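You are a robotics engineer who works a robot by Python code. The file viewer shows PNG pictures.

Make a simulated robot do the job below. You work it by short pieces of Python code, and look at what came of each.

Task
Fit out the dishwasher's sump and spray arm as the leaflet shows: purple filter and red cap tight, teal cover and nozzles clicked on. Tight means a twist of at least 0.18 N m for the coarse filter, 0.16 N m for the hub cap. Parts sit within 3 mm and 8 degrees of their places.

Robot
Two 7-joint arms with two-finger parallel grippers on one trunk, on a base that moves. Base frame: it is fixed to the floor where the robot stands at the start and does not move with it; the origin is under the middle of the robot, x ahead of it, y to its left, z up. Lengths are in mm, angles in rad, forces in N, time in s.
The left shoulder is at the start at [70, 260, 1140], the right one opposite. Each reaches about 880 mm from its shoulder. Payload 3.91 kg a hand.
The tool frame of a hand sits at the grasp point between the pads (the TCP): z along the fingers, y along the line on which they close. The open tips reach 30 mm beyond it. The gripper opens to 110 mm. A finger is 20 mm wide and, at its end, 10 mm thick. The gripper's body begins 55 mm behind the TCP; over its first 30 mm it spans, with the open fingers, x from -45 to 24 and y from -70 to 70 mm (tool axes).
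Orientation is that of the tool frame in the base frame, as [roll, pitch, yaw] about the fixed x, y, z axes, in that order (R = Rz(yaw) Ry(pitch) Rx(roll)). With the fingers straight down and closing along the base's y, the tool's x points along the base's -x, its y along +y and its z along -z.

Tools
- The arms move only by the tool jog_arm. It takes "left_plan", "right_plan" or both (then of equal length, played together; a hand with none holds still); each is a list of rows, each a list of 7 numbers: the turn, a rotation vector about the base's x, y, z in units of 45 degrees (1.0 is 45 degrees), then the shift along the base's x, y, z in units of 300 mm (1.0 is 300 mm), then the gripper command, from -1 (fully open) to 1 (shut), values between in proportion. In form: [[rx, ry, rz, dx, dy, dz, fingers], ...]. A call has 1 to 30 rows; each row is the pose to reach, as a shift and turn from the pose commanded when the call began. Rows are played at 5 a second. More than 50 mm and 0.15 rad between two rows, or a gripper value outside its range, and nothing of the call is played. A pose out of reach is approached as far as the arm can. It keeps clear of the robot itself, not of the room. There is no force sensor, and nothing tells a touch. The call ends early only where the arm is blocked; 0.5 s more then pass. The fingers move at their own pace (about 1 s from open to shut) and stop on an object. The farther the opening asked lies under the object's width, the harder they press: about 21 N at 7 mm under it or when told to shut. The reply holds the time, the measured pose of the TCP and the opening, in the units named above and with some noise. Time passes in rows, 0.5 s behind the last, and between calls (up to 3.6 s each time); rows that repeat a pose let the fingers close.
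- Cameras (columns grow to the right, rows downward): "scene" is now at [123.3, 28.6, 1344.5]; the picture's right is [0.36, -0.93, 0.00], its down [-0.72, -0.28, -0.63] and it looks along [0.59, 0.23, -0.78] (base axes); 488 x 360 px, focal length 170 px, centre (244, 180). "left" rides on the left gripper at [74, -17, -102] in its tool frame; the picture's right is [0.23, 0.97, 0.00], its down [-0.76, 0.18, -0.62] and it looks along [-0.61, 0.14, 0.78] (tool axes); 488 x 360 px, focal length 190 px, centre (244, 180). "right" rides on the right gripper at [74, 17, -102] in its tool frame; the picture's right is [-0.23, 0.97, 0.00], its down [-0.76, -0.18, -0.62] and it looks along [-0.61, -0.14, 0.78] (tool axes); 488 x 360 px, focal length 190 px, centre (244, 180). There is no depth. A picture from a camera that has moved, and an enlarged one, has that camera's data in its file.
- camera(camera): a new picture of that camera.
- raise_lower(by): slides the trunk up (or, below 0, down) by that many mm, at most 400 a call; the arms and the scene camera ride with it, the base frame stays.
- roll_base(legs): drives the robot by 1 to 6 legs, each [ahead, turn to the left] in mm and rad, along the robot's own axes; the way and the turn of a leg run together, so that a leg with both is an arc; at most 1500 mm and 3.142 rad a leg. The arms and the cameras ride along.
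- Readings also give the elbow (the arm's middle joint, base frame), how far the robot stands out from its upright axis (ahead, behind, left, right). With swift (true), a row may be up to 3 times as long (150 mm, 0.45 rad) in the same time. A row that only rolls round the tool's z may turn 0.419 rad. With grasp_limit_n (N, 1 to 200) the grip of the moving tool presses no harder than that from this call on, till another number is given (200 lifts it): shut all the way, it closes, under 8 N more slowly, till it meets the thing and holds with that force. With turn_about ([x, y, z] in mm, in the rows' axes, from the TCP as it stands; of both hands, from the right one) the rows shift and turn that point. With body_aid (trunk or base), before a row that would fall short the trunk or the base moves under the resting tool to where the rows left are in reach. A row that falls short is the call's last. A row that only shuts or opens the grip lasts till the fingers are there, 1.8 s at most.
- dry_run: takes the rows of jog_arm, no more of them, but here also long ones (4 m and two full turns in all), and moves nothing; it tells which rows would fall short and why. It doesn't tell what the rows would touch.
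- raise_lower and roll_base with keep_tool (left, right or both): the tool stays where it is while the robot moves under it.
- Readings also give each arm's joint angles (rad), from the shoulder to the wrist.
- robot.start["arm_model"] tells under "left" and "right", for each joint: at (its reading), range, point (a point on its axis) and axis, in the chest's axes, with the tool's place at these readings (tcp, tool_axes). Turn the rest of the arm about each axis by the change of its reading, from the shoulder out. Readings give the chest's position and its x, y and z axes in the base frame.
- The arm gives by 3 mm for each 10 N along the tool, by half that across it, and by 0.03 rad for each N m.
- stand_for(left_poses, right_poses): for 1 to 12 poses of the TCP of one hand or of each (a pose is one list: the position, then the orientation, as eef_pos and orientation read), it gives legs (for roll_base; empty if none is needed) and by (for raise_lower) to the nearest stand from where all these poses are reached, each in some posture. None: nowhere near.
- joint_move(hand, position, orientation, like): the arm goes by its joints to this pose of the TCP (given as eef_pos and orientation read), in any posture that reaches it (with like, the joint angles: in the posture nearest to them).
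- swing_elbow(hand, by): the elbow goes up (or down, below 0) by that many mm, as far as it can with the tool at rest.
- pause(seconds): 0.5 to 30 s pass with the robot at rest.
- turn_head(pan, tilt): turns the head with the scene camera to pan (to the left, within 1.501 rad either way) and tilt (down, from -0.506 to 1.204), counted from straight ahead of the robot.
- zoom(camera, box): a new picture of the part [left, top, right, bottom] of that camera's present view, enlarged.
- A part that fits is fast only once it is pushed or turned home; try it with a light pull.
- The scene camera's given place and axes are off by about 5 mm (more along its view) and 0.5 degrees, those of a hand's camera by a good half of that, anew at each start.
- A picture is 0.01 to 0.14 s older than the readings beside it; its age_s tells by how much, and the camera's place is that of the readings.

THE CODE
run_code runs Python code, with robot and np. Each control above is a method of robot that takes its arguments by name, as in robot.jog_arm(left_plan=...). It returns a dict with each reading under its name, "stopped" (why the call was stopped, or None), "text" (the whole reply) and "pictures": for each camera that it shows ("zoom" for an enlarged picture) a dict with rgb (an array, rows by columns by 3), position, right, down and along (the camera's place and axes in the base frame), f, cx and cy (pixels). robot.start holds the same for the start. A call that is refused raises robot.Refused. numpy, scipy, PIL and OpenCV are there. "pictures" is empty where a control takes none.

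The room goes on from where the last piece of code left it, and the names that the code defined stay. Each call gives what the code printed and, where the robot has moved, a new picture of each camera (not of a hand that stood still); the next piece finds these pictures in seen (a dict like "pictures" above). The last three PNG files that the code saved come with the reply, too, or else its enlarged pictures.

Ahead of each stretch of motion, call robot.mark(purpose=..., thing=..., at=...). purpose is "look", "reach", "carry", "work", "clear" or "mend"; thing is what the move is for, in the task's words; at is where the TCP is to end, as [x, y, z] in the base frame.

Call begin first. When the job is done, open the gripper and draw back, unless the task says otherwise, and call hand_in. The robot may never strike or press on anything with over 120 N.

Request:
begin()

```text
The code runs in /workdir/runs/start0.
time: 0.0
left_eef_pos: [476.1, 417.2, 1123.9]
left_orientation: [3.141, -0.002, 3.14]
left_gripper_width: 109.9
left_joint angles: [-0.407, 2.548, 0.38, 1.78, -1.08, 0.787, 2.391]
left_elbow: [222.0, 463.2, 1420.4]
right_eef_pos: [316.2, -19.6, 1254.3]
right_orientation: [-3.141, -0.001, 3.139]
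right_gripper_width: 110.2
right_joint angles: [2.609, 0.101, -1.503, 1.777, -1.459, 1.044, -2.932]
right_elbow: [260.3, -268.8, 1466.3]
trunk travel left (down, up): [-650.0, 290.0]
robot x, y, heading: [-0.3, -1.2, 0.001]
stands out: [530.0, 284.0, 543.0, 332.0]
chest position: [-0.1, 0.7, 1141.8]
chest axes: [[1.0, 0.0, -0.0001], [0.0, 1.0, -0.0002], [0.0001, 0.0002, 1.0]]
head pan, tilt: [0.37, 0.888]
at 0 s; pictures: scene, right, left
```

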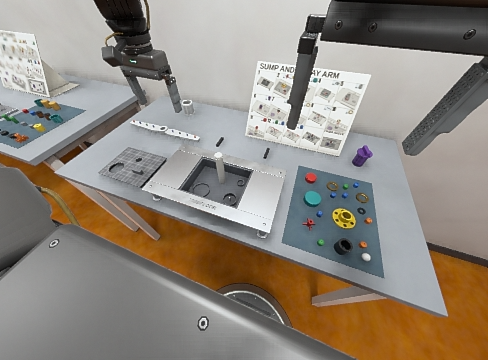

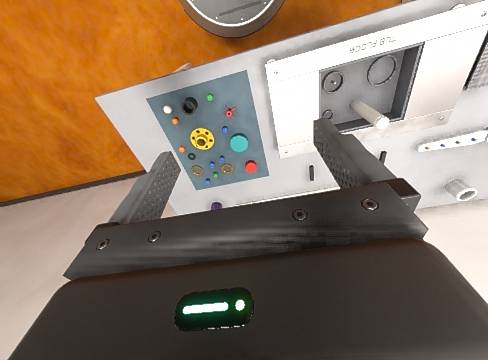

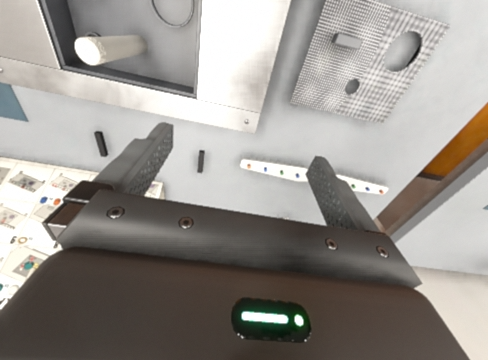

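```python
from PIL import Image
import cv2
def sv(p,name):
    Image.fromarray(np.asarray(p['rgb']).astype(np.uint8)).save(name)
r=robot.zoom(camera='scene',box=[240,55,375,160])
p=r['pictures']['zoom']; print({k:v for k,v in p.items() if k!='rgb'}, p['rgb'].shape)
sv(p,'a.png')
r=robot.zoom(camera='scene',box=[270,140,410,290]); sv(r['pictures']['zoom'],'b.png')
r=robot.zoom(camera='scene',box=[90,90,290,245]); sv(r['pictures']['zoom'],'c.png')
print(robot.start.keys())
print(robot.start['arm_model'])
```

```text
{'position': array([ 123.3,   28.6, 1344.5]), 'right': array([ 3.619e-01, -9.322e-01,  1.000e-04]), 'down': array([-0.7237, -0.281 , -0.6303]), 'along': array([ 0.5876,  0.228 , -0.7764]), 'f': 583.2, 'cx': 26.3, 'cy': 428.6, 'age_s': 0.049} (360, 488, 3)
dict_keys(['stopped', 'text', 'time', 'left_eef_pos', 'left_orientation', 'left_gripper_width', 'left_joint angles', 'left_elbow', 'right_eef_pos', 'right_orientation', 'right_gripper_width', 'right_joint angles', 'right_elbow', 'trunk travel left (down, up)', 'robot x, y, heading', 'stands out', 'chest position', 'chest axes', 'head pan, tilt', 'pictures', 'arm_model'])
{'left': {'at': [-0.40736, 2.54905, 0.37996, 1.78093, -1.08036, 0.78627, 2.39075], 'range': [[-1.15192, 2.96706], [-0.40143, 2.56563], [-2.56563, 2.56563], [0.03491, 2.51327], [-1.46608, 1.46608], [-2.00713, 2.00713], [-3.00197, 3.00197]], 'point': [[69.8, 187.6, -1.9], [69.8, 260.0, -1.9], [107.1, 323.4, 84.6], [223.2, 461.7, 280.9], [435.4, 379.8, 225.6], [475.6, 417.2, 170.8], [475.6, 417.2, 115.8]], 'axis': [[0.0, -1.0, -0.0002], [0.9182, 0.0001, -0.3961], [-0.3286, -0.5584, -0.7618], [0.1352, 0.7704, -0.623], [-0.5164, -0.4819, -0.7079], [-0.6823, 0.7311, 0.0], [-0.0002, -0.0002, 1.0]], 'slides': [False, False, False, False, False, False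, False], 'tcp': [475.6, 417.3, -19.2], 'tool_axes': [[-1.0, 0.0, -0.0002], [0.0, 1.0, 0.0002], [0.0002, 0.0002, -1.0]]}, 'right': {'at': [2.60892, 0.10123, -1.50273, 1.77622, -1.4584, 1.04283, -2.9325], 'range': [[-1.15192, 2.96706], [-0.40143, 2.56563], [-2.56563, 2.56563], [0.03491, 2.51327], [-1.46608, 1.46608], [-2.00713, 2.00713], [-3.00197, 3.00197]], 'point': [[69.8, -188.0, -1.9], [69.8, -260.3, -2.0], [127.2, -271.8, 95.3], [260.7, -267.8, 326.1], [250.4, -34.3, 340.0], [315.9, -20.5, 300.9], [315.9, -20.5, 245.9]], 'axis': [[0.0, -1.0, -0.0002], [0.8616, 0.0001, -0.5077], [0.5051, -0.1012, 0.8571], [-0.8631, -0.0678, 0.5005], [0.4929, 0.1035, 0.8639], [-0.2065, 0.9785, 0.0006], [-0.0001, 0.0006, -1.0]], 'slides': [False, False, False, False, False, False, False], 'tcp': [315.9, -20.4, 110.9], 'tool_axes': [[-1.0, 0.0011, 0.0001], [0.0011, 1.0, 0.0006], [-0.0001, 0.0006, -1.0]]}}
at 0 s; pictures: a.png, b.png, c.png
```

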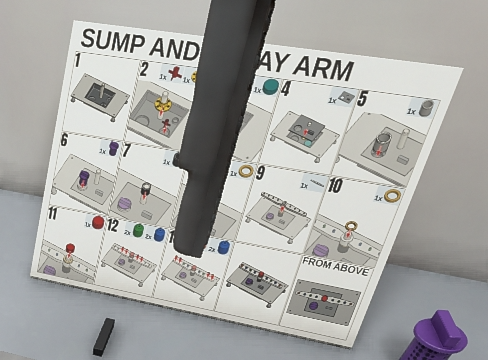

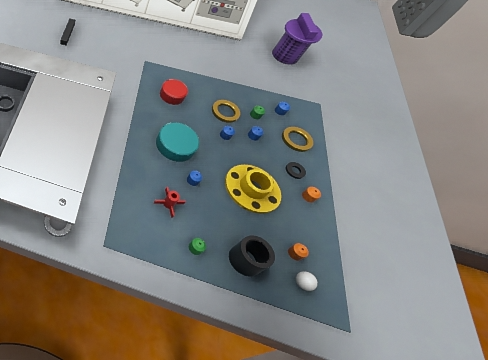

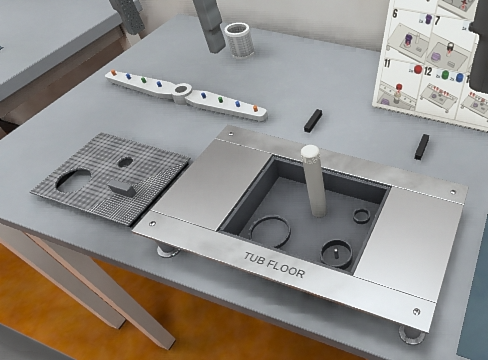

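```python
def zm(cam,box,name,scale=2):
    r=robot.zoom(camera=cam,box=box); p=r['pictures']['zoom']
    im=Image.fromarray(np.asarray(p['rgb']).astype(np.uint8))
    if scale!=1: im=im.resize((im.width*scale,im.height*scale),Image.LANCZOS)
    im.save(name); return p
zm('scene',[245,65,305,110],'a.png');zm('scene',[305,72,370,120],'b.png');zm('scene',[243,95,313,147],'c.png')
```

```text
at 0 s; pictures: a.png, b.png, c.png
```

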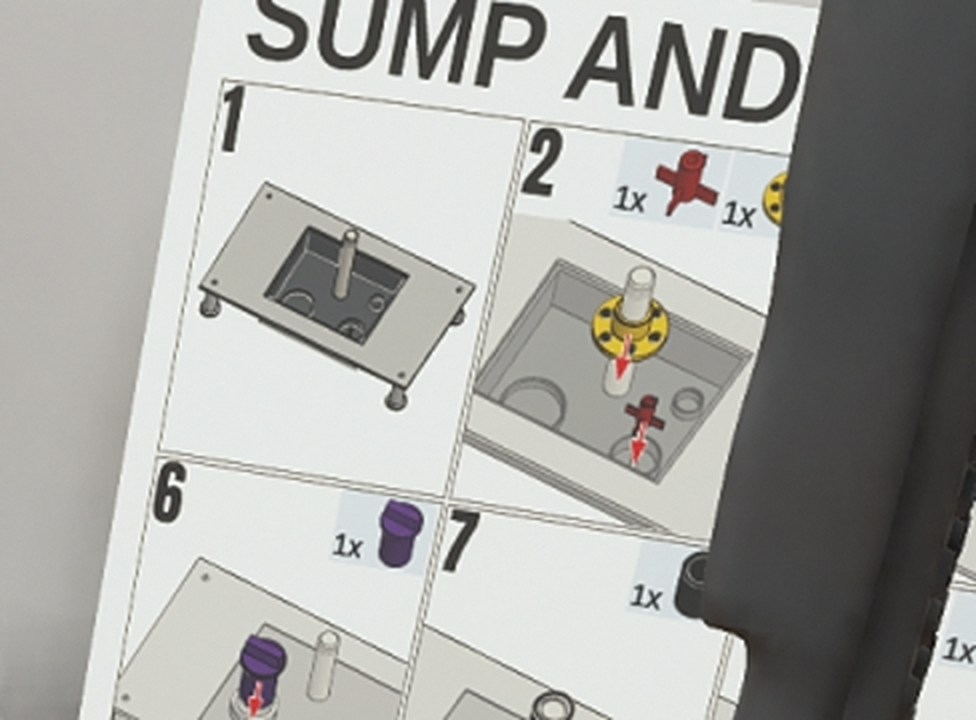

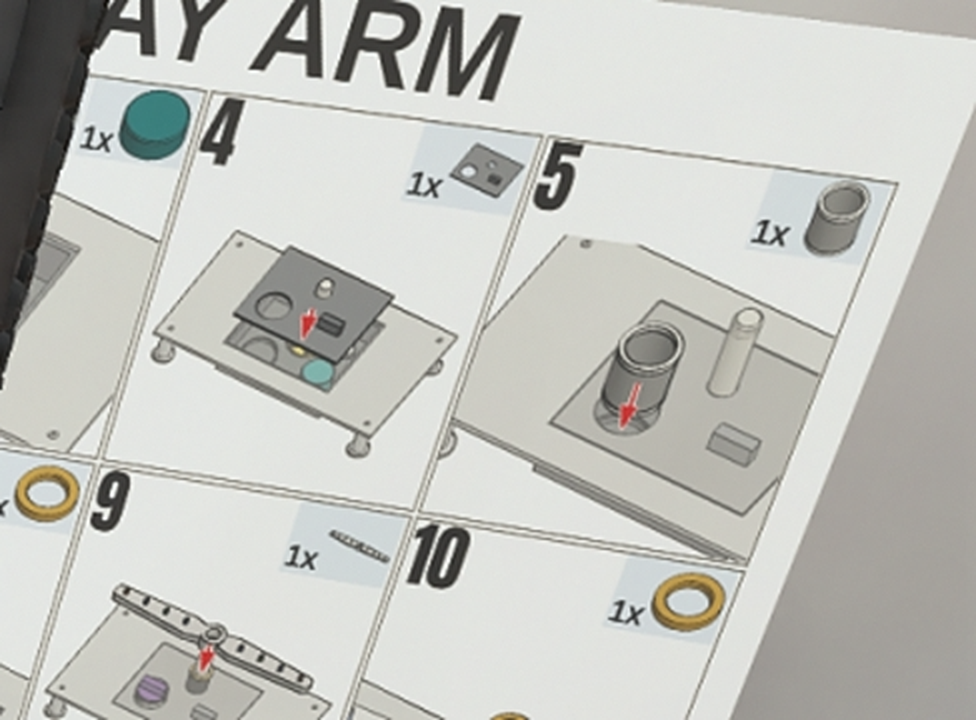

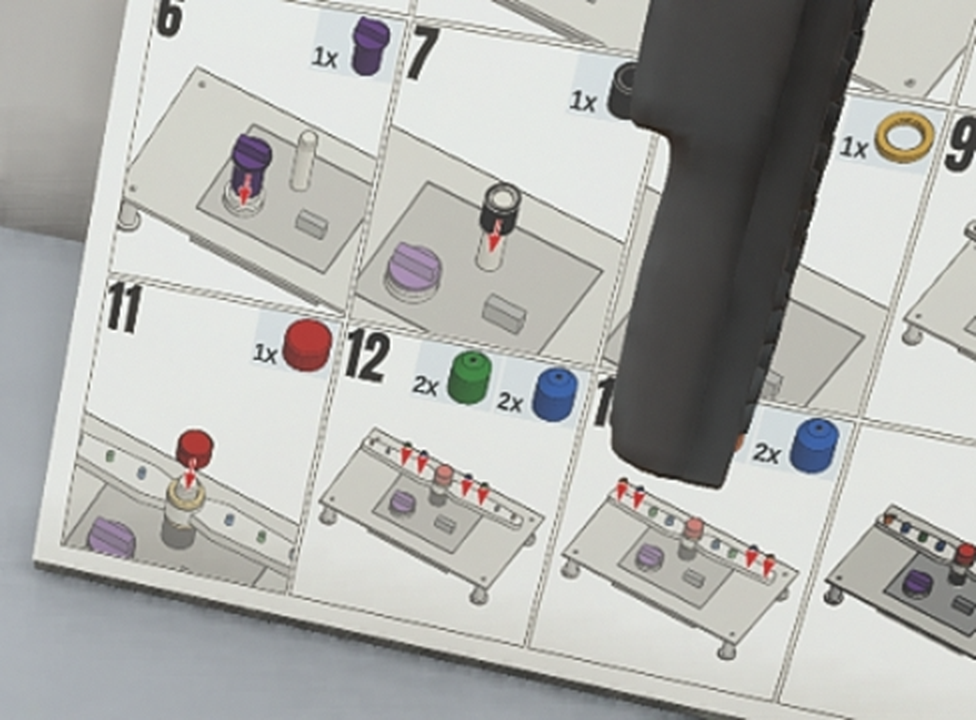

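```python
zm('scene',[293,112,358,160],'a.png');zm('scene',[290,165,380,232],'b.png');zm('scene',[292,207,382,274],'c.png')
```

```text
at 0 s; pictures: a.png, b.png, c.png
```

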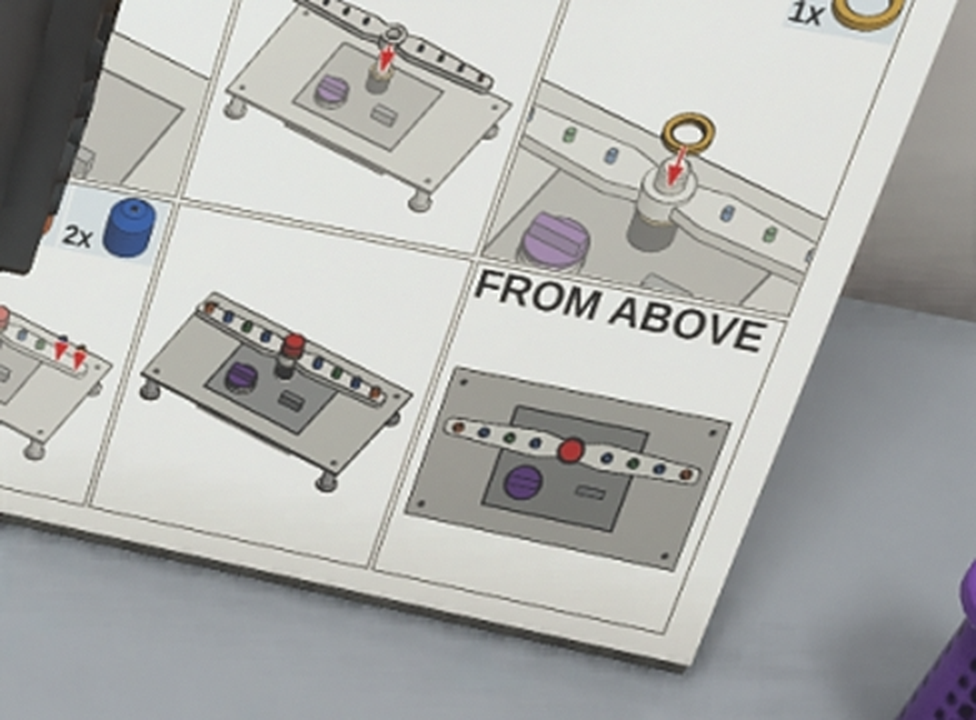

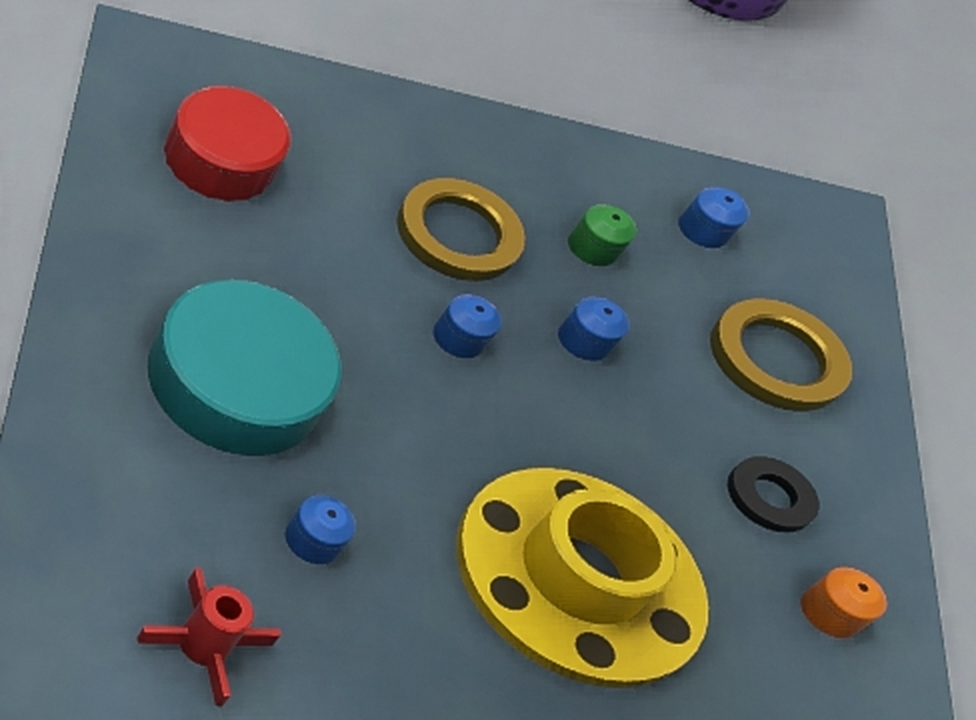

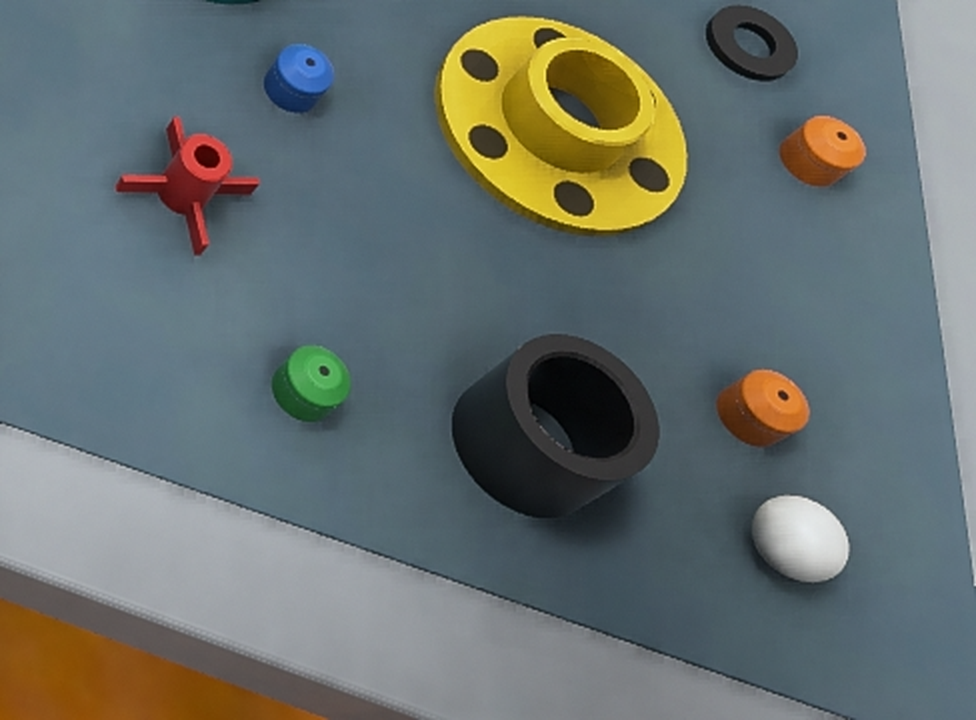

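```python
zm('scene',[175,146,260,209],'a.png');zm('scene',[125,92,210,155],'b.png');zm('scene',[92,137,172,196],'c.png')
```

```text
at 0 s; pictures: a.png, b.png, c.png
```

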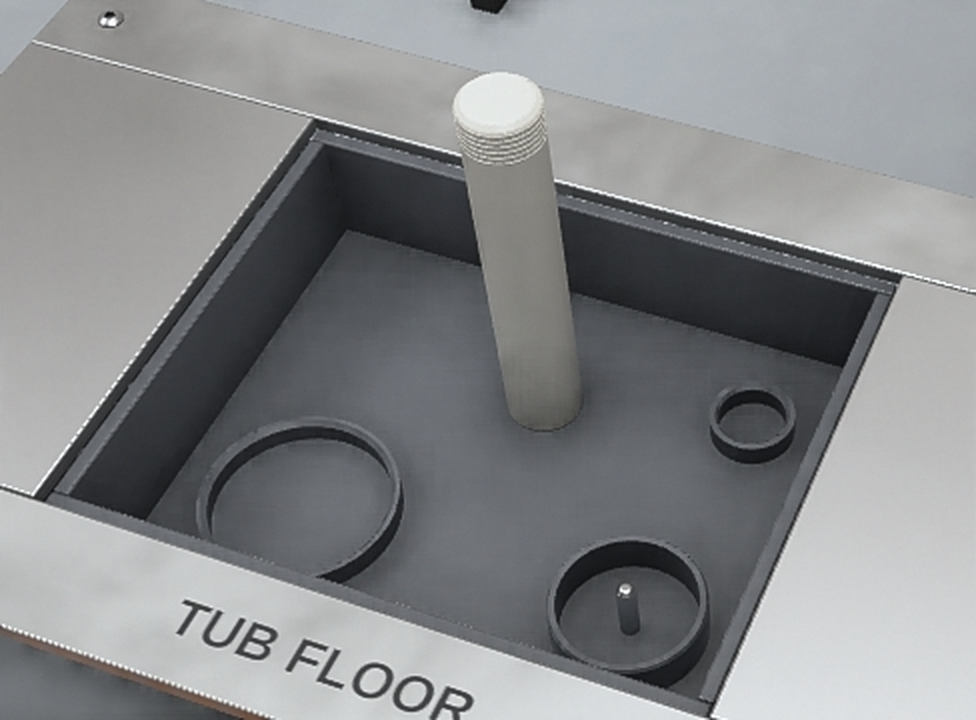

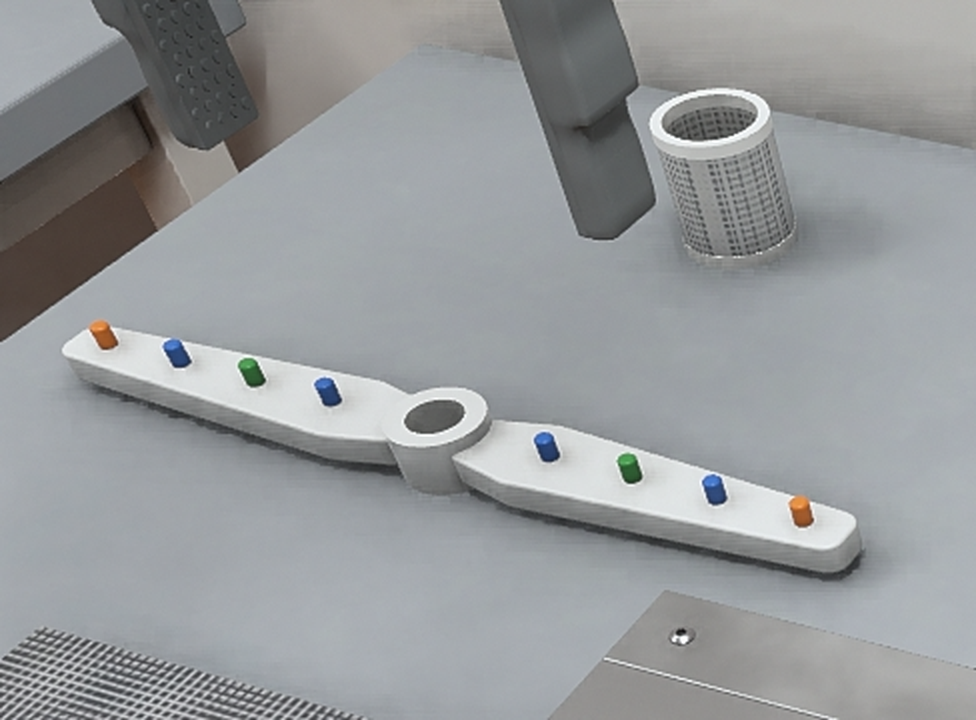

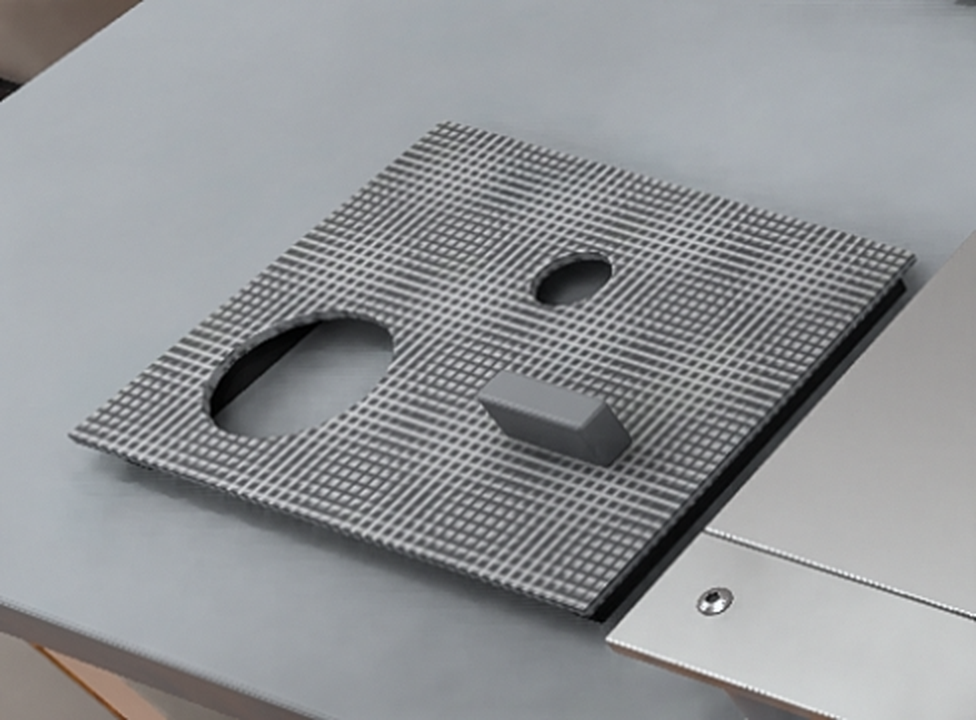

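```python
zm('right',[140,65,290,215],'a.png');zm('right',[300,30,430,140],'b.png');zm('left',[270,0,460,140],'c.png')
```

```text
at 0 s; pictures: a.png, b.png, c.png
```

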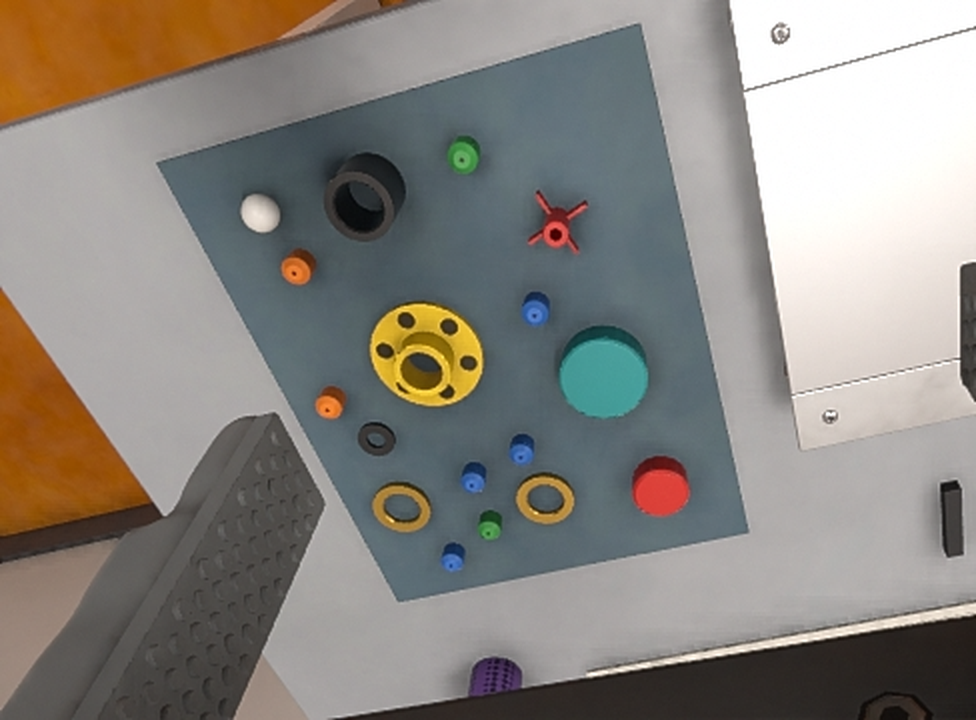

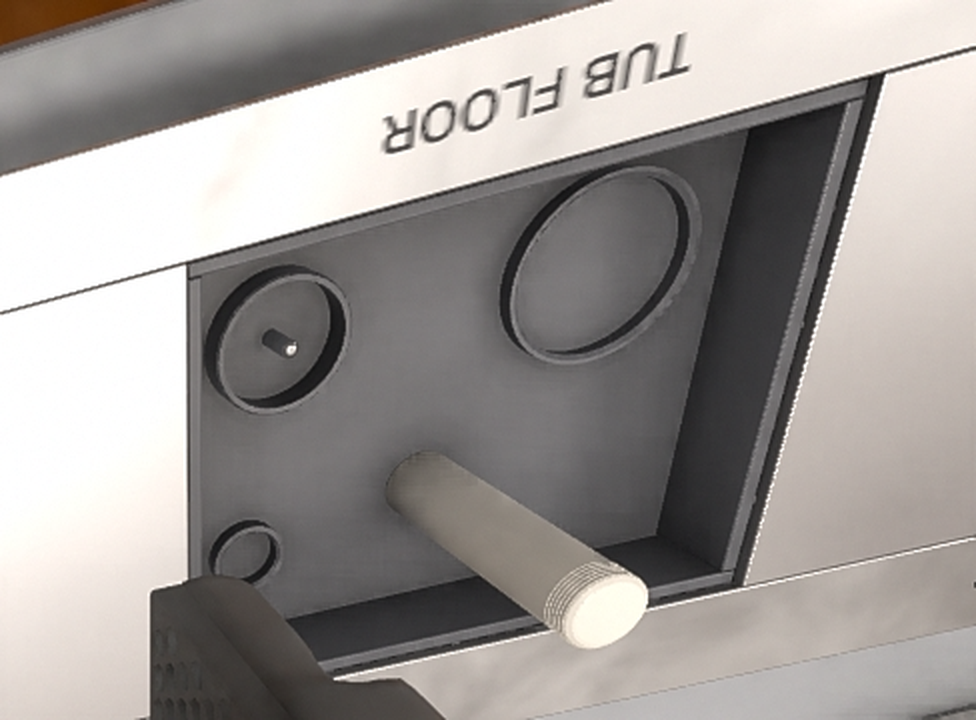

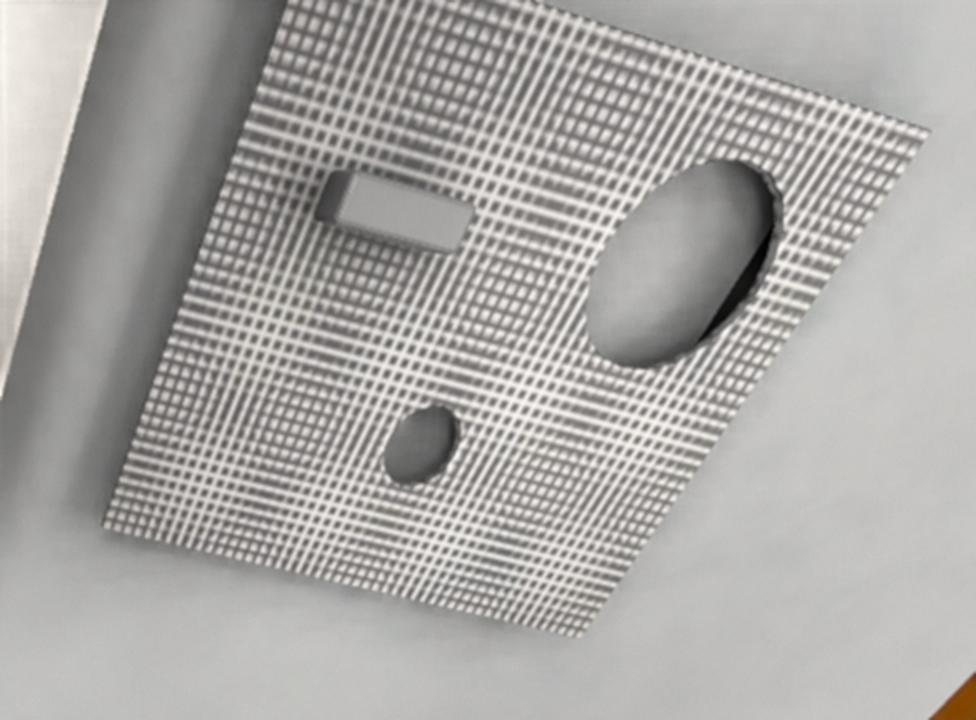

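```python
from scipy.spatial.transform import Rotation as Rot
from scipy.optimize import least_squares
np.set_printoptions(precision=2,suppress=True,linewidth=160)
def ray(p,u,v):
    d=p['along']+p['right']*(u-p['cx'])/p['f']+p['down']*(v-p['cy'])/p['f']
    return d/np.linalg.norm(d)
def proj(p,X):
    X=np.asarray(X,float)-p['position']
    z=X@p['along']
    return np.stack([p['cx']+p['f']*(X@p['right'])/z,p['cy']+p['f']*(X@p['down'])/z],-1)
def onz(p,u,v,z):
    d=ray(p,u,v); t=(z-p['position'][2])/d[2]; return p['position']+t*d
def tri(obs):
    A=np.zeros((3,3));b=np.zeros(3)
    for p,u,v in obs:
        d=ray(p,u,v);M=np.eye(3)-np.outer(d,d);A+=M;b+=M@p['position']
    X=np.linalg.solve(A,b)
    res=[np.linalg.norm(np.cross(X-p['position'],ray(p,u,v))) for p,u,v in obs]
    return X,np.round(res,1)
def scaled(p,s):
    q=dict(p); q['f']=p['f']*s; q['cx']=p['cx']*s; q['cy']=p['cy']*s; return q
def Z(cam,box): return scaled(robot.zoom(camera=cam,box=box)['pictures']['zoom'],2)
sb=Z('scene',[290,165,380,232]); sc=Z('scene',[292,207,382,274]); ss=Z('scene',[175,146,260,209]); sa=Z('scene',[125,92,210,155]); sm=Z('scene',[92,137,172,196])
ra=Z('right',[140,65,290,215]); rs=Z('right',[300,30,430,140]); lm=Z('left',[270,0,460,140])
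for n,o in dict(matFL=[(sb,98,5),(ra,748,532)],matFR=[(sb,884,197),(ra,398,601)],red=[(sb,232,127),(ra,661,491)],teal=[(sb,252,352),(ra,604,378)],imp=[(sb,228,606),(ra,556,234)],
   yel=[(sb,612,541),(ra,422,369)],blk=[(sc,583,407),(ra,361,204)],ball=[(sc,800,538),(ra,260,213)],w1=[(sb,463,224),(ra,545,499)],w2=[(sb,783,349),(ra,401,508)],
   n1=[(sb,332,514),(ra,535,314)],n2=[(sc,324,371),(ra,462,159)],pipe=[(ss,499,102),(rs,606,610)],pin=[(ss,625,590),(rs,291,349)],c1=[(ss,313,119),(rs,745,586)],c2=[(ss,34,497),(rs,885,74)],c3=[(ss,712,718),(rs,187,264)],
   m1=[(sm,68,436),(lm,931,130)],m2=[(sm,445,121),(lm,583,636)],m3=[(sm,916,257),(lm,103,524)],mh=[(sm,573,278),(lm,422,445)],mt=[(sm,541,399),(lm,404,211)]).items():
    print(n,*tri(o))
print(robot.start['text'])
```

```text
matFL [612.91  -4.47 881.82] [2.5 2.5]
matFR [ 609.14 -246.96  891.33] [0.7 0.7]
red [555.47 -51.74 899.96] [1.9 1.9]
teal [478.02 -69.21 890.9 ] [1. 1.]
imp [393.22 -73.23 890.88] [1.1 1.1]
yel [ 446.39 -165.65  897.14] [0.7 0.7]
blk [ 353.84 -162.04  900.81] [0.2 0.2]
ball [ 352.38 -222.83  875.97] [0.7 0.7]
w1 [ 552.4  -125.66  888.61] [1.3 1.3]
w2 [ 538.56 -216.72  888.11] [1. 1.]
n1 [433.17 -96.85 888.6 ] [0.8 0.8]
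n2 [ 349.77 -110.33  881.2 ] [0.7 0.7]
pipe [445.24 232.46 998.8 ] [2.8 2.8]
pin [381.5  176.07 892.  ] [2.1 2.1]
c1 [493.19 332.73 916.83] [3.1 3.1]
c2 [339.46 333.03 910.88] [2.4 2.4]
c3 [342.08 133.55 914.56] [1.2 1.2]
m1 [326.03 710.62 851.53] [2.6 2.6]
m2 [484.36 709.19 856.71] [2.3 2.3]
m3 [487.2  508.81 857.  ] [1.3 1.3]
mh [436.91 607.52 857.63] [2.1 2.1]
mt [380.3  557.06 875.29] [2.3 2.3]
time: 0.0
left_eef_pos: [476.1, 417.2, 1123.9]
left_orientation: [3.141, -0.002, 3.14]
left_gripper_width: 109.9
left_joint angles: [-0.407, 2.548, 0.38, 1.78, -1.08, 0.787, 2.391]
left_elbow: [222.0, 463.2, 1420.4]
right_eef_pos: [316.2, -19.6, 1254.3]
right_orientation: [-3.141, -0.001, 3.139]
right_gripper_width: 110.2
right_joint angles: [2.609, 0.101, -1.503, 1.777, -1.459, 1.044, -2.932]
right_elbow: [260.3, -268.8, 1466.3]
trunk travel left (down, up): [-650.0, 290.0]
robot x, y, heading: [-0.3, -1.2, 0.001]
stands out: [530.0, 284.0, 543.0, 332.0]
chest position: [-0.1, 0.7, 1141.8]
chest axes: [[1.0, 0.0, -0.0001], [0.0, 1.0, -0.0002], [0.0001, 0.0002, 1.0]]
head pan, tilt: [0.37, 0.888]
at 0 s; pictures: 022_zoom.png, 023_zoom.png, 024_zoom.png
```

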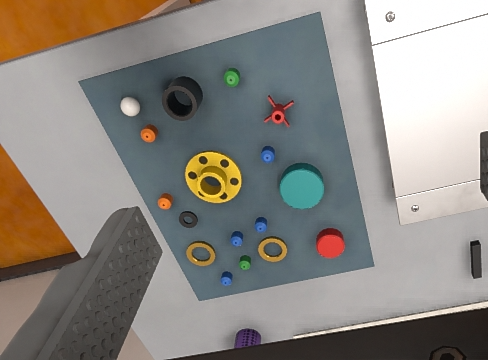

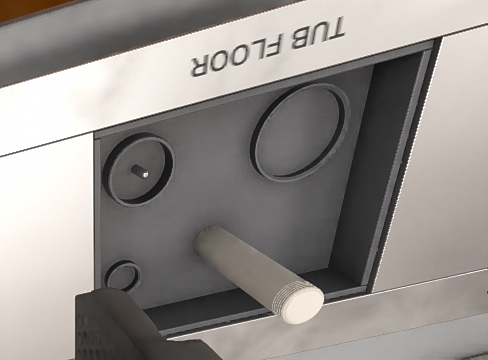

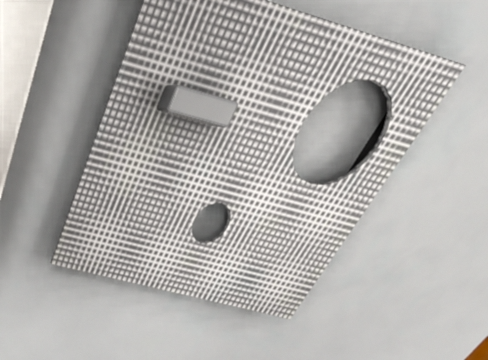

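```python
zm('left',[0,150,170,290],'a.png');zm('left',[0,0,260,170],'b.png');zm('scene',[85,0,205,120],'c.png')
```

```text
at 0 s; pictures: a.png, b.png, c.png
```

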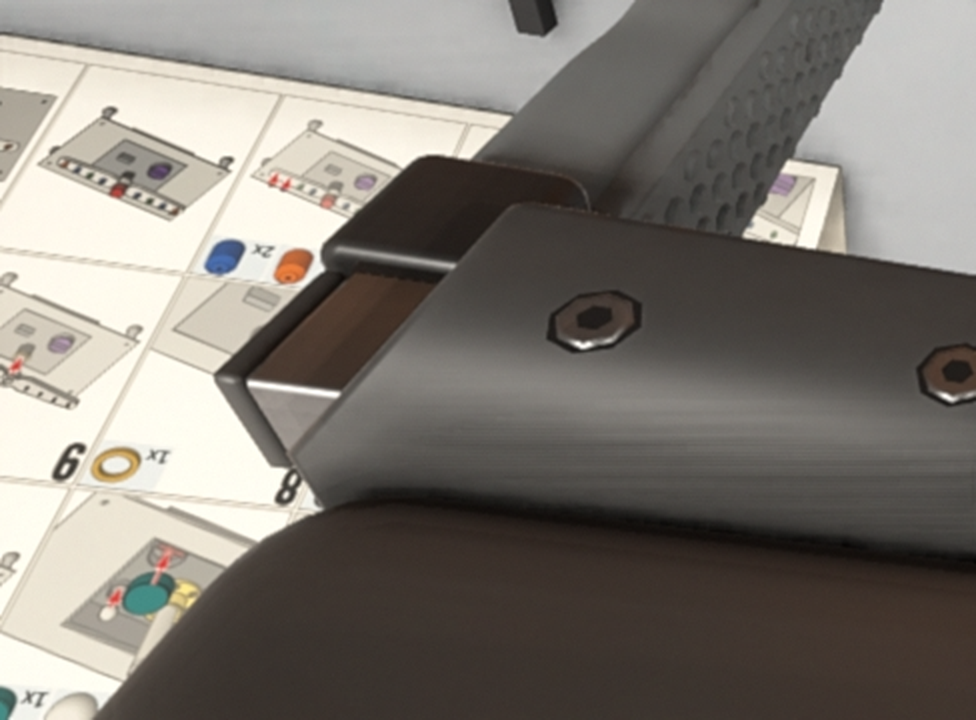

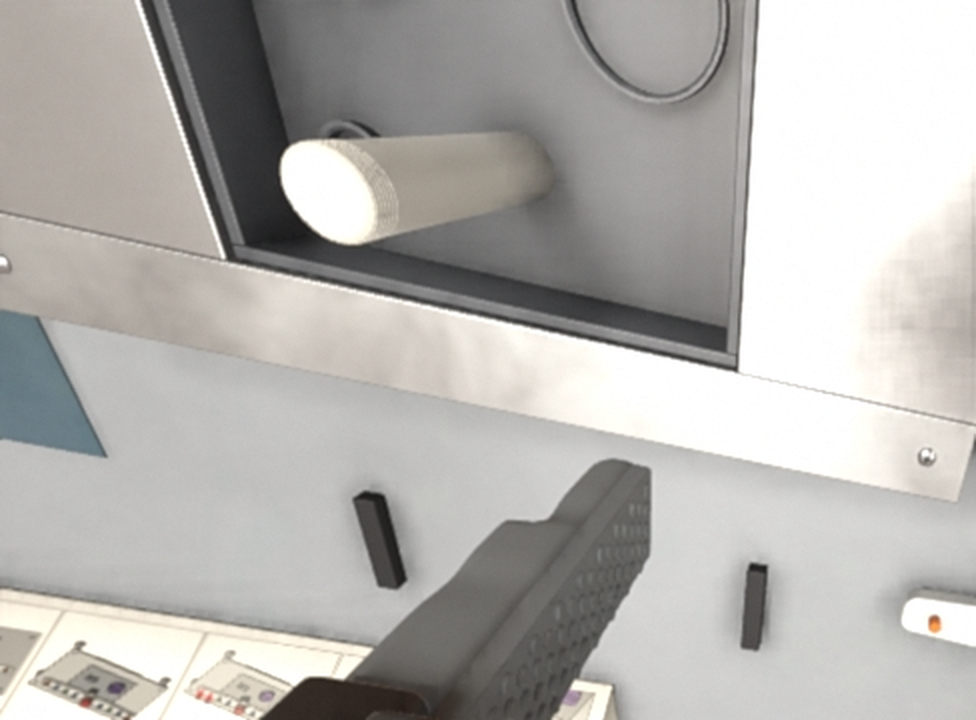

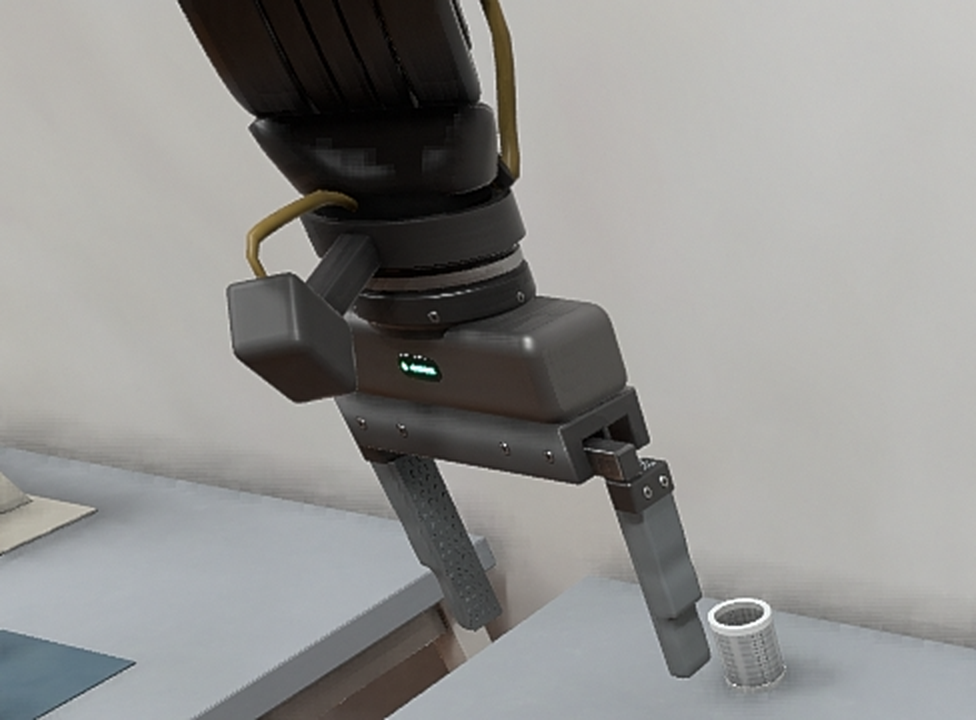

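```python
lb=Z('left',[0,0,260,170])
s_all=Z('scene',[135,130,295,245])
Image.fromarray(s_all['rgb'].astype(np.uint8)).resize((976,720),Image.LANCZOS).save('a.png')
r_all=Z('right',[255,0,488,205])
Image.fromarray(r_all['rgb'].astype(np.uint8)).resize((976,720),Image.LANCZOS).save('b.png')
l2=Z('left',[225,130,405,215])
Image.fromarray(l2['rgb'].astype(np.uint8)).resize((976,720),Image.LANCZOS).save('c.png')
for i in range(5):
    r=robot.camera(camera='right'); p=r['pictures']['right']; print(list(r.keys()) if i==0 else '',p['position'],p['along']*1000,p['right']*1000,r.get('right_eef_pos'),r.get('right_orientation'),r.get('time'))
```

```text
['stopped', 'text', 'taken', 'pictures'] [ 242.7   -1.7 1357.6] [ 605.4 -141.5 -783.2] [227.4 973.8  -0.1] None None None
 [ 242.7   -1.7 1357.6] [ 605.4 -141.5 -783.2] [227.4 973.8  -0.1] None None None
 [ 242.7   -1.7 1357.6] [ 605.4 -141.5 -783.2] [227.4 973.8  -0.1] None None None
 [ 242.7   -1.7 1357.6] [ 605.4 -141.5 -783.2] [227.4 973.8  -0.1] None None None
 [ 242.7   -1.7 1357.6] [ 605.4 -141.5 -783.2] [227.4 973.8  -0.1] None None None
at 0 s; pictures: a.png, b.png, c.png
```

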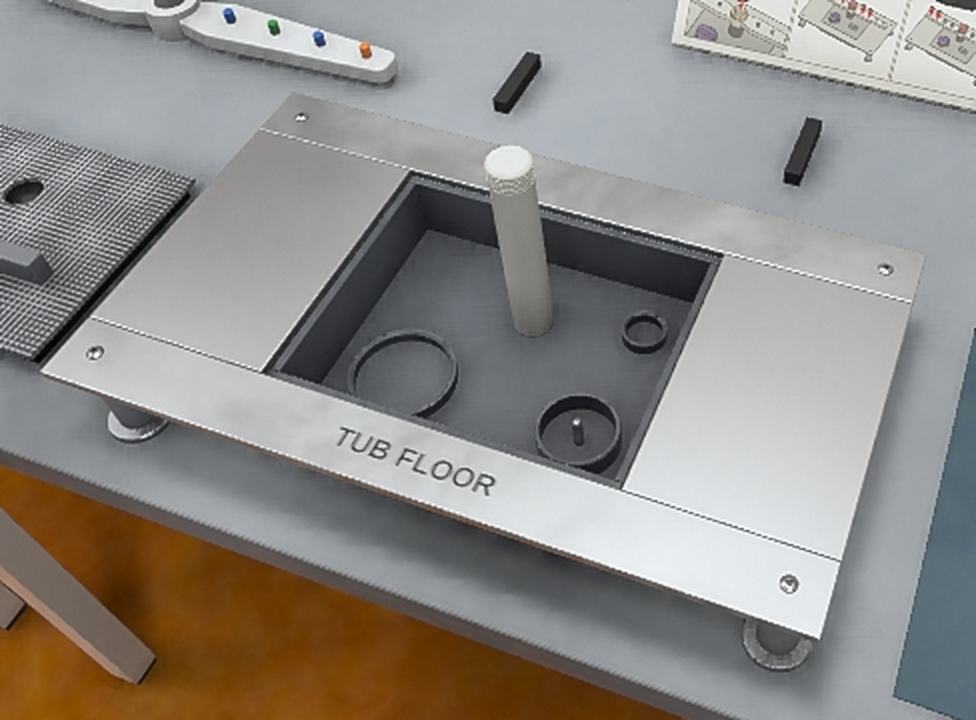

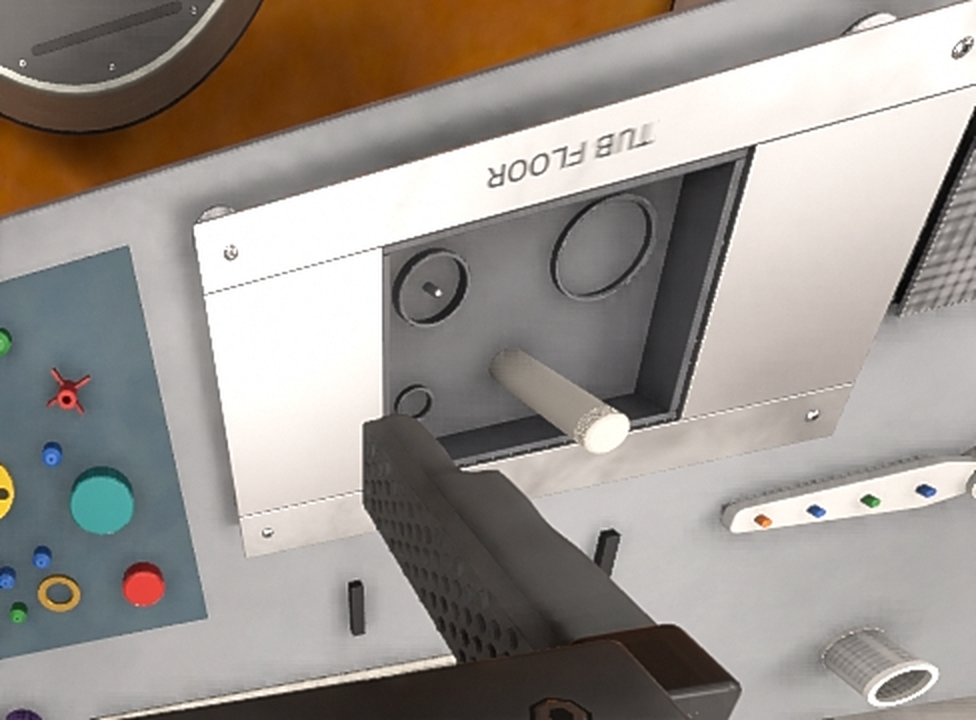

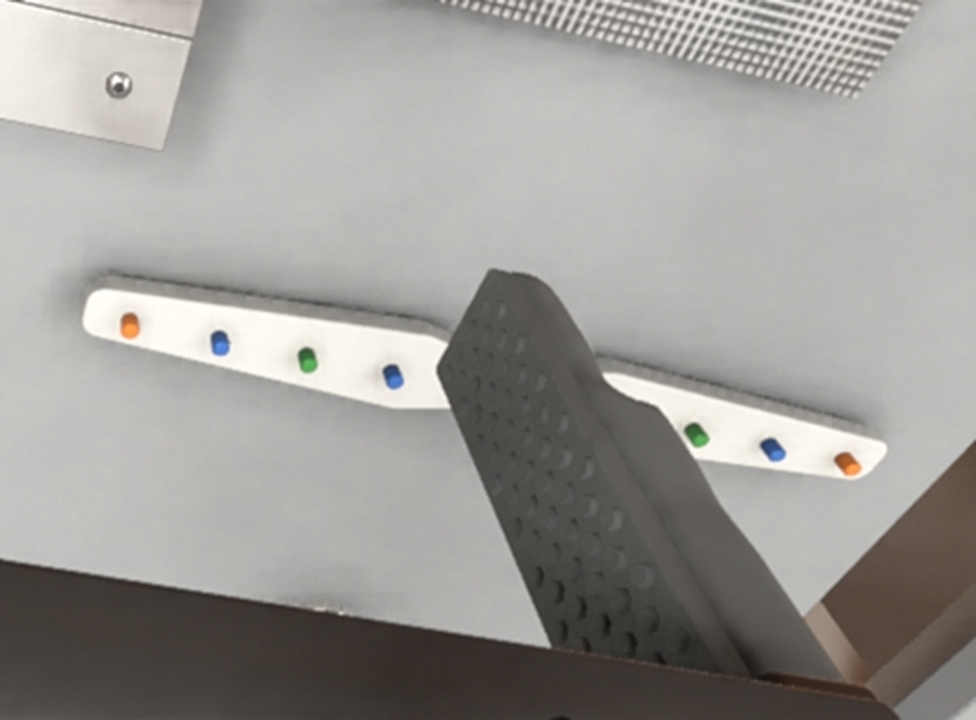

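```python
def tag(p,cam,vid): p['cam']=cam; p['vid']=vid; return p
for p in (sb,sc,ss,sa,sm,s_all): tag(p,'scene','s0')
for p in (ra,rs,r_all): tag(p,'right','r0')
for p in (lm,lb,l2): tag(p,'left','l0')
OBS=dict(matFL=[(sb,98,5),(ra,748,532),(lb,106,456)],matFR=[(sb,884,197),(ra,398,601)],matNL=[(ra,640,24),(s_all,893,696)],
 red=[(sb,232,127),(ra,661,491)],teal=[(sb,252,352),(ra,604,378)],imp=[(sb,228,606),(ra,556,234)],
   yel=[(sb,612,541),(ra,422,369)],blk=[(sc,583,407),(ra,361,204)],ball=[(sc,800,538),(ra,260,213)],w1=[(sb,463,224),(ra,545,499)],w2=[(sb,783,349),(ra,401,508)],
   b1=[(sb,332,514),(ra,535,314)],g1=[(sc,324,371),(ra,462,159)],o1=[(sc,783,396),(ra,296,272)],o2=[(sc,842,136),(ra,327,408)],
   b2=[(sb,479,309),(ra,521,455)],b3=[(sb,608,311),(ra,473,483)],g2=[(sb,615,217),(ra,488,531)],b4=[(sb,729,200),(ra,452,563)],
   pipe=[(ss,499,102),(rs,606,610),(lb,327,192)],pin=[(ss,625,590),(rs,291,349)],c1=[(ss,313,119),(rs,745,586),(lb,738,371)],c2=[(ss,34,497),(rs,885,74)],c3=[(ss,712,718),(rs,187,264)],c4=[(ss,902,276),(lb,226,260)],
   sFL=[(s_all,302,118),(r_all,812,415),(l2,118,85)],sFR=[(s_all,885,269),(r_all,267,533),(lb,2,264)],sNL=[(s_all,95,352),(r_all,963,47)],sNR=[(s_all,789,583),(r_all,230,252)],
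   pFL=[(s_all,295,93),(r_all,835,434),(l2,162,150)],
   pegR4=[(sa,801,511),(r_all,763,521),(l2,129,326)],pegR3=[(sa,714,489),(r_all,816,511),(l2,220,343)],pegR2=[(sa,629,468),(r_all,870,501),(l2,308,360)],pegR1=[(sa,546,447),(r_all,926,491),(l2,393,377)],
   pegL2=[(sa,251,372),(l2,696,435)],pegL3=[(sa,177,353),(l2,772,450)],pegL4=[(sa,103,334),(l2,848,464)],micro=[(sa,712,115),(r_all,903,685)],
   m1=[(sm,68,436),(lm,931,130)],m2=[(sm,445,121),(lm,583,636)],m3=[(sm,916,257),(lm,103,524)],mh=[(sm,573,278),(lm,422,445)],mt=[(sm,541,399),(lm,404,211)])
CAMS=['scene','right','left']
MOUNT={c:np.zeros(6) for c in CAMS}; VERR={}
def corr(p,m=None,ve=None):
    if m is None: m=MOUNT[p['cam']]
    if ve is None: ve=VERR.get(p.get('vid'),np.zeros(6))
    R=np.stack([p['right'],p['down'],p['along']],1)
    U,_,Vt=np.linalg.svd(R);R=U@Vt
    q=dict(p); q['position']=p['position']+R@(m[:3]+ve[:3])
    R2=R@Rot.from_rotvec((m[3:6]+ve[3:6])*1e-3).as_matrix()
    q['right'],q['down'],q['along']=R2.T
    return q
PTS={}
def BA(planes=(),verbose=True):
    names=list(OBS); vids=sorted({p['vid'] for o in OBS.values() for p,_,_ in o})
    x0=np.concatenate([MOUNT[c] for c in CAMS]+[VERR.get(v,np.zeros(6)) for v in vids]+[PTS[n] if n in PTS else tri([(corr(p),u,v) for p,u,v in OBS[n]])[0] for n in names])
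    nv=18+6*len(vids)
    ups={id(p):p for o in OBS.values() for p,_,_ in o}
    def f(x):
        r=[]
        for i,c in enumerate(CAMS):
            s=np.array([3,3,6,6,6,6.]) if c=='scene' else np.array([2,2,3,3.5,3.5,3.5])
            r.append(x[6*i:6*i+6]/s)
        r.append(x[18:nv]/np.tile([.4,.4,.4,1,1,1],len(vids)))
        cs={k:corr(p,x[6*CAMS.index(p['cam']):][:6],x[18+6*vids.index(p['vid']):][:6]) for k,p in ups.items()}
        P=x[nv:].reshape(-1,3)
        for n,X in zip(names,P):
            for p,u,v in OBS[n]: r.append((proj(cs[id(p)],X)-[u,v])/p.get('sig',1.2))
        for pl in planes:
            z=np.array([P[names.index(n),2] for n in pl]); r.append((z-z.mean())/0.15)
        return np.concatenate(r)
    s=least_squares(f,x0,loss='soft_l1',f_scale=2)
    x=s.x
    for i,c in enumerate(CAMS): MOUNT[c]=x[6*i:6*i+6].copy()
    for i,v in enumerate(vids): VERR[v]=x[18+6*i:24+6*i].copy()
    for n,X in zip(names,x[nv:].reshape(-1,3)): PTS[n]=X.copy()
    if verbose:
        print(MOUNT,s.cost)
        for n in names: print(n,PTS[n],[round(float(np.linalg.norm(proj(corr(p),PTS[n])-[u,v])),1) for p,u,v in OBS[n]])
PLANES=[['matFL','matFR','matNL'],['c1','c2','c3','c4','pFL'],['sFL','sFR','sNL','sNR'],['b1','b2','b3','b4','g1','g2'],['o1','o2'],['w1','w2'],['pegR1','pegR2','pegR3','pegR4','pegL2','pegL3','pegL4'],['m1','m2','m3','mh']]
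BA(PLANES)
```

```text
{'scene': array([ -0.64,  -1.43,   3.3 , -10.01,   3.66,   4.  ]), 'right': array([-0.58,  0.88, -0.88, -5.15,  0.49,  1.38]), 'left': array([ 0.32, -1.27,  0.57,  4.41, -0.84, -3.01])} 29.411520876121816
matFL [652.21  -7.92 836.94] [0.4, 0.9, 0.5]
matFR [ 657.8  -279.12  836.94] [0.2, 0.4]
matNL [321.94 -13.35 836.93] [1.0, 1.1]
red [588.48 -59.05 858.48] [0.4, 0.8]
teal [499.46 -76.85 855.99] [0.3, 0.6]
imp [405.7  -79.43 862.42] [0.3, 0.6]
yel [ 465.05 -179.86  863.35] [0.2, 0.5]
blk [ 363.27 -173.66  874.19] [0.7, 2.2]
ball [ 362.3  -238.23  846.03] [0.4, 1.2]
w1 [ 586.79 -140.4   843.87] [0.2, 0.4]
w2 [ 571.06 -239.59  843.87] [0.4, 1.1]
b1 [ 449.29 -105.41  857.28] [0.2, 0.3]
g1 [ 357.58 -117.37  857.27] [0.7, 1.3]
o1 [ 394.72 -231.06  855.2 ] [0.5, 1.3]
o2 [ 480.89 -251.02  855.21] [0.3, 0.6]
b2 [ 540.78 -142.32  857.28] [0.2, 0.4]
b3 [ 554.63 -180.65  857.28] [0.5, 1.1]
g2 [ 595.3  -182.73  857.28] [0.5, 1.0]
b4 [ 616.52 -218.07  857.28] [0.5, 1.1]
pipe [457.48 240.82 982.11] [1.3, 0.8, 0.6]
pin [390.83 182.02 870.83] [0.3, 0.3]
c1 [506.49 343.69 897.9 ] [0.8, 1.8, 0.6]
c2 [344.92 340.41 897.87] [0.6, 0.5]
c3 [348.33 136.86 897.87] [1.2, 1.4]
c4 [510.16 140.28 897.87] [0.4, 0.4]
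sFL [525.07 432.91 897.43] [0.8, 0.8, 0.8]
sFR [532.53  51.22 897.41] [0.4, 0.7, 0.2]
sNL [324.07 430.77 897.43] [0.8, 0.6]
sNR [330.85  47.73 897.43] [1.0, 1.4]
pFL [543.6  452.64 897.88] [2.7, 2.4, 0.3]
pegR4 [641.73 466.49 858.3 ] [0.7, 0.3, 0.6]
pegR3 [641.48 506.84 858.29] [0.4, 0.7, 0.0]
pegR2 [641.26 547.   858.29] [0.4, 0.9, 0.3]
pegR1 [641.26 587.17 858.29] [0.7, 0.3, 0.6]
pegL2 [640.69 737.46 858.3 ] [0.5, 0.6]
pegL3 [640.74 777.34 858.29] [0.5, 0.5]
pegL4 [640.48 817.87 858.3 ] [0.3, 0.2]
micro [826.91 612.41 905.16] [0.3, 0.6]
m1 [325.1  705.85 850.32] [0.4, 0.4]
m2 [484.05 708.37 850.32] [1.8, 1.9]
m3 [486.94 507.81 850.29] [1.5, 1.5]
mh [436.64 607.67 850.35] [1.9, 1.3]
mt [379.31 555.28 871.24] [0.7, 0.6]
at 0 s; pictures: none, as the robot has not moved
```

```python
def show(p,name,s=None):
    im=Image.fromarray(np.asarray(p['rgb']).astype(np.uint8))
    im.resize((976,720),Image.LANCZOS).save(name)
C=corr
print('edge',onz(C(s_all),0,450,836),onz(C(s_all),700,715,836),onz(C(r_all),0,217,836),onz(C(r_all),745,0,836))
sp=tag(Z('scene',[335,135,395,180]),'scene','s0'); show(sp,'a.png')
rb=tag(Z('right',[150,0,320,125]),'right','r0'); show(rb,'b.png')
sf=tag(Z('scene',[0,100,350,360]),'scene','s0'); show(sf,'c.png')
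def width(p,a,b,z): return np.linalg.norm(onz(C(p),*a,z)-onz(C(p),*b,z))
print('pipe base',[onz(C(ss),545,404,z) for z in (850,853,856)])
print('teal',width(ra,(560,378),(649,378),856),'red',width(ra,(633,491),(690,491),858),'yel hub',width(ra,(394,369),(450,369),863),'flange',width(ra,(371,354),(485,354),841),'blk',width(ra,(326,204),(396,204),874),width(ra,(336,204),(386,204),874))
```

```text
edge [276.89 489.8  836.  ] [280.21  70.99 836.  ] [286.22 -93.7  836.  ] [282.84 355.97 836.  ]
pipe base [array([458.03, 241.56, 850.  ]), array([456.01, 240.27, 853.  ]), array([453.99, 238.98, 856.  ])]
teal 54.52754267246237 red 38.070874541630005 yel hub 33.58322941911741 flange 70.5984934423414 blk 36.48361441175947 26.05972455324299
at 0 s; pictures: a.png, b.png, c.png
```

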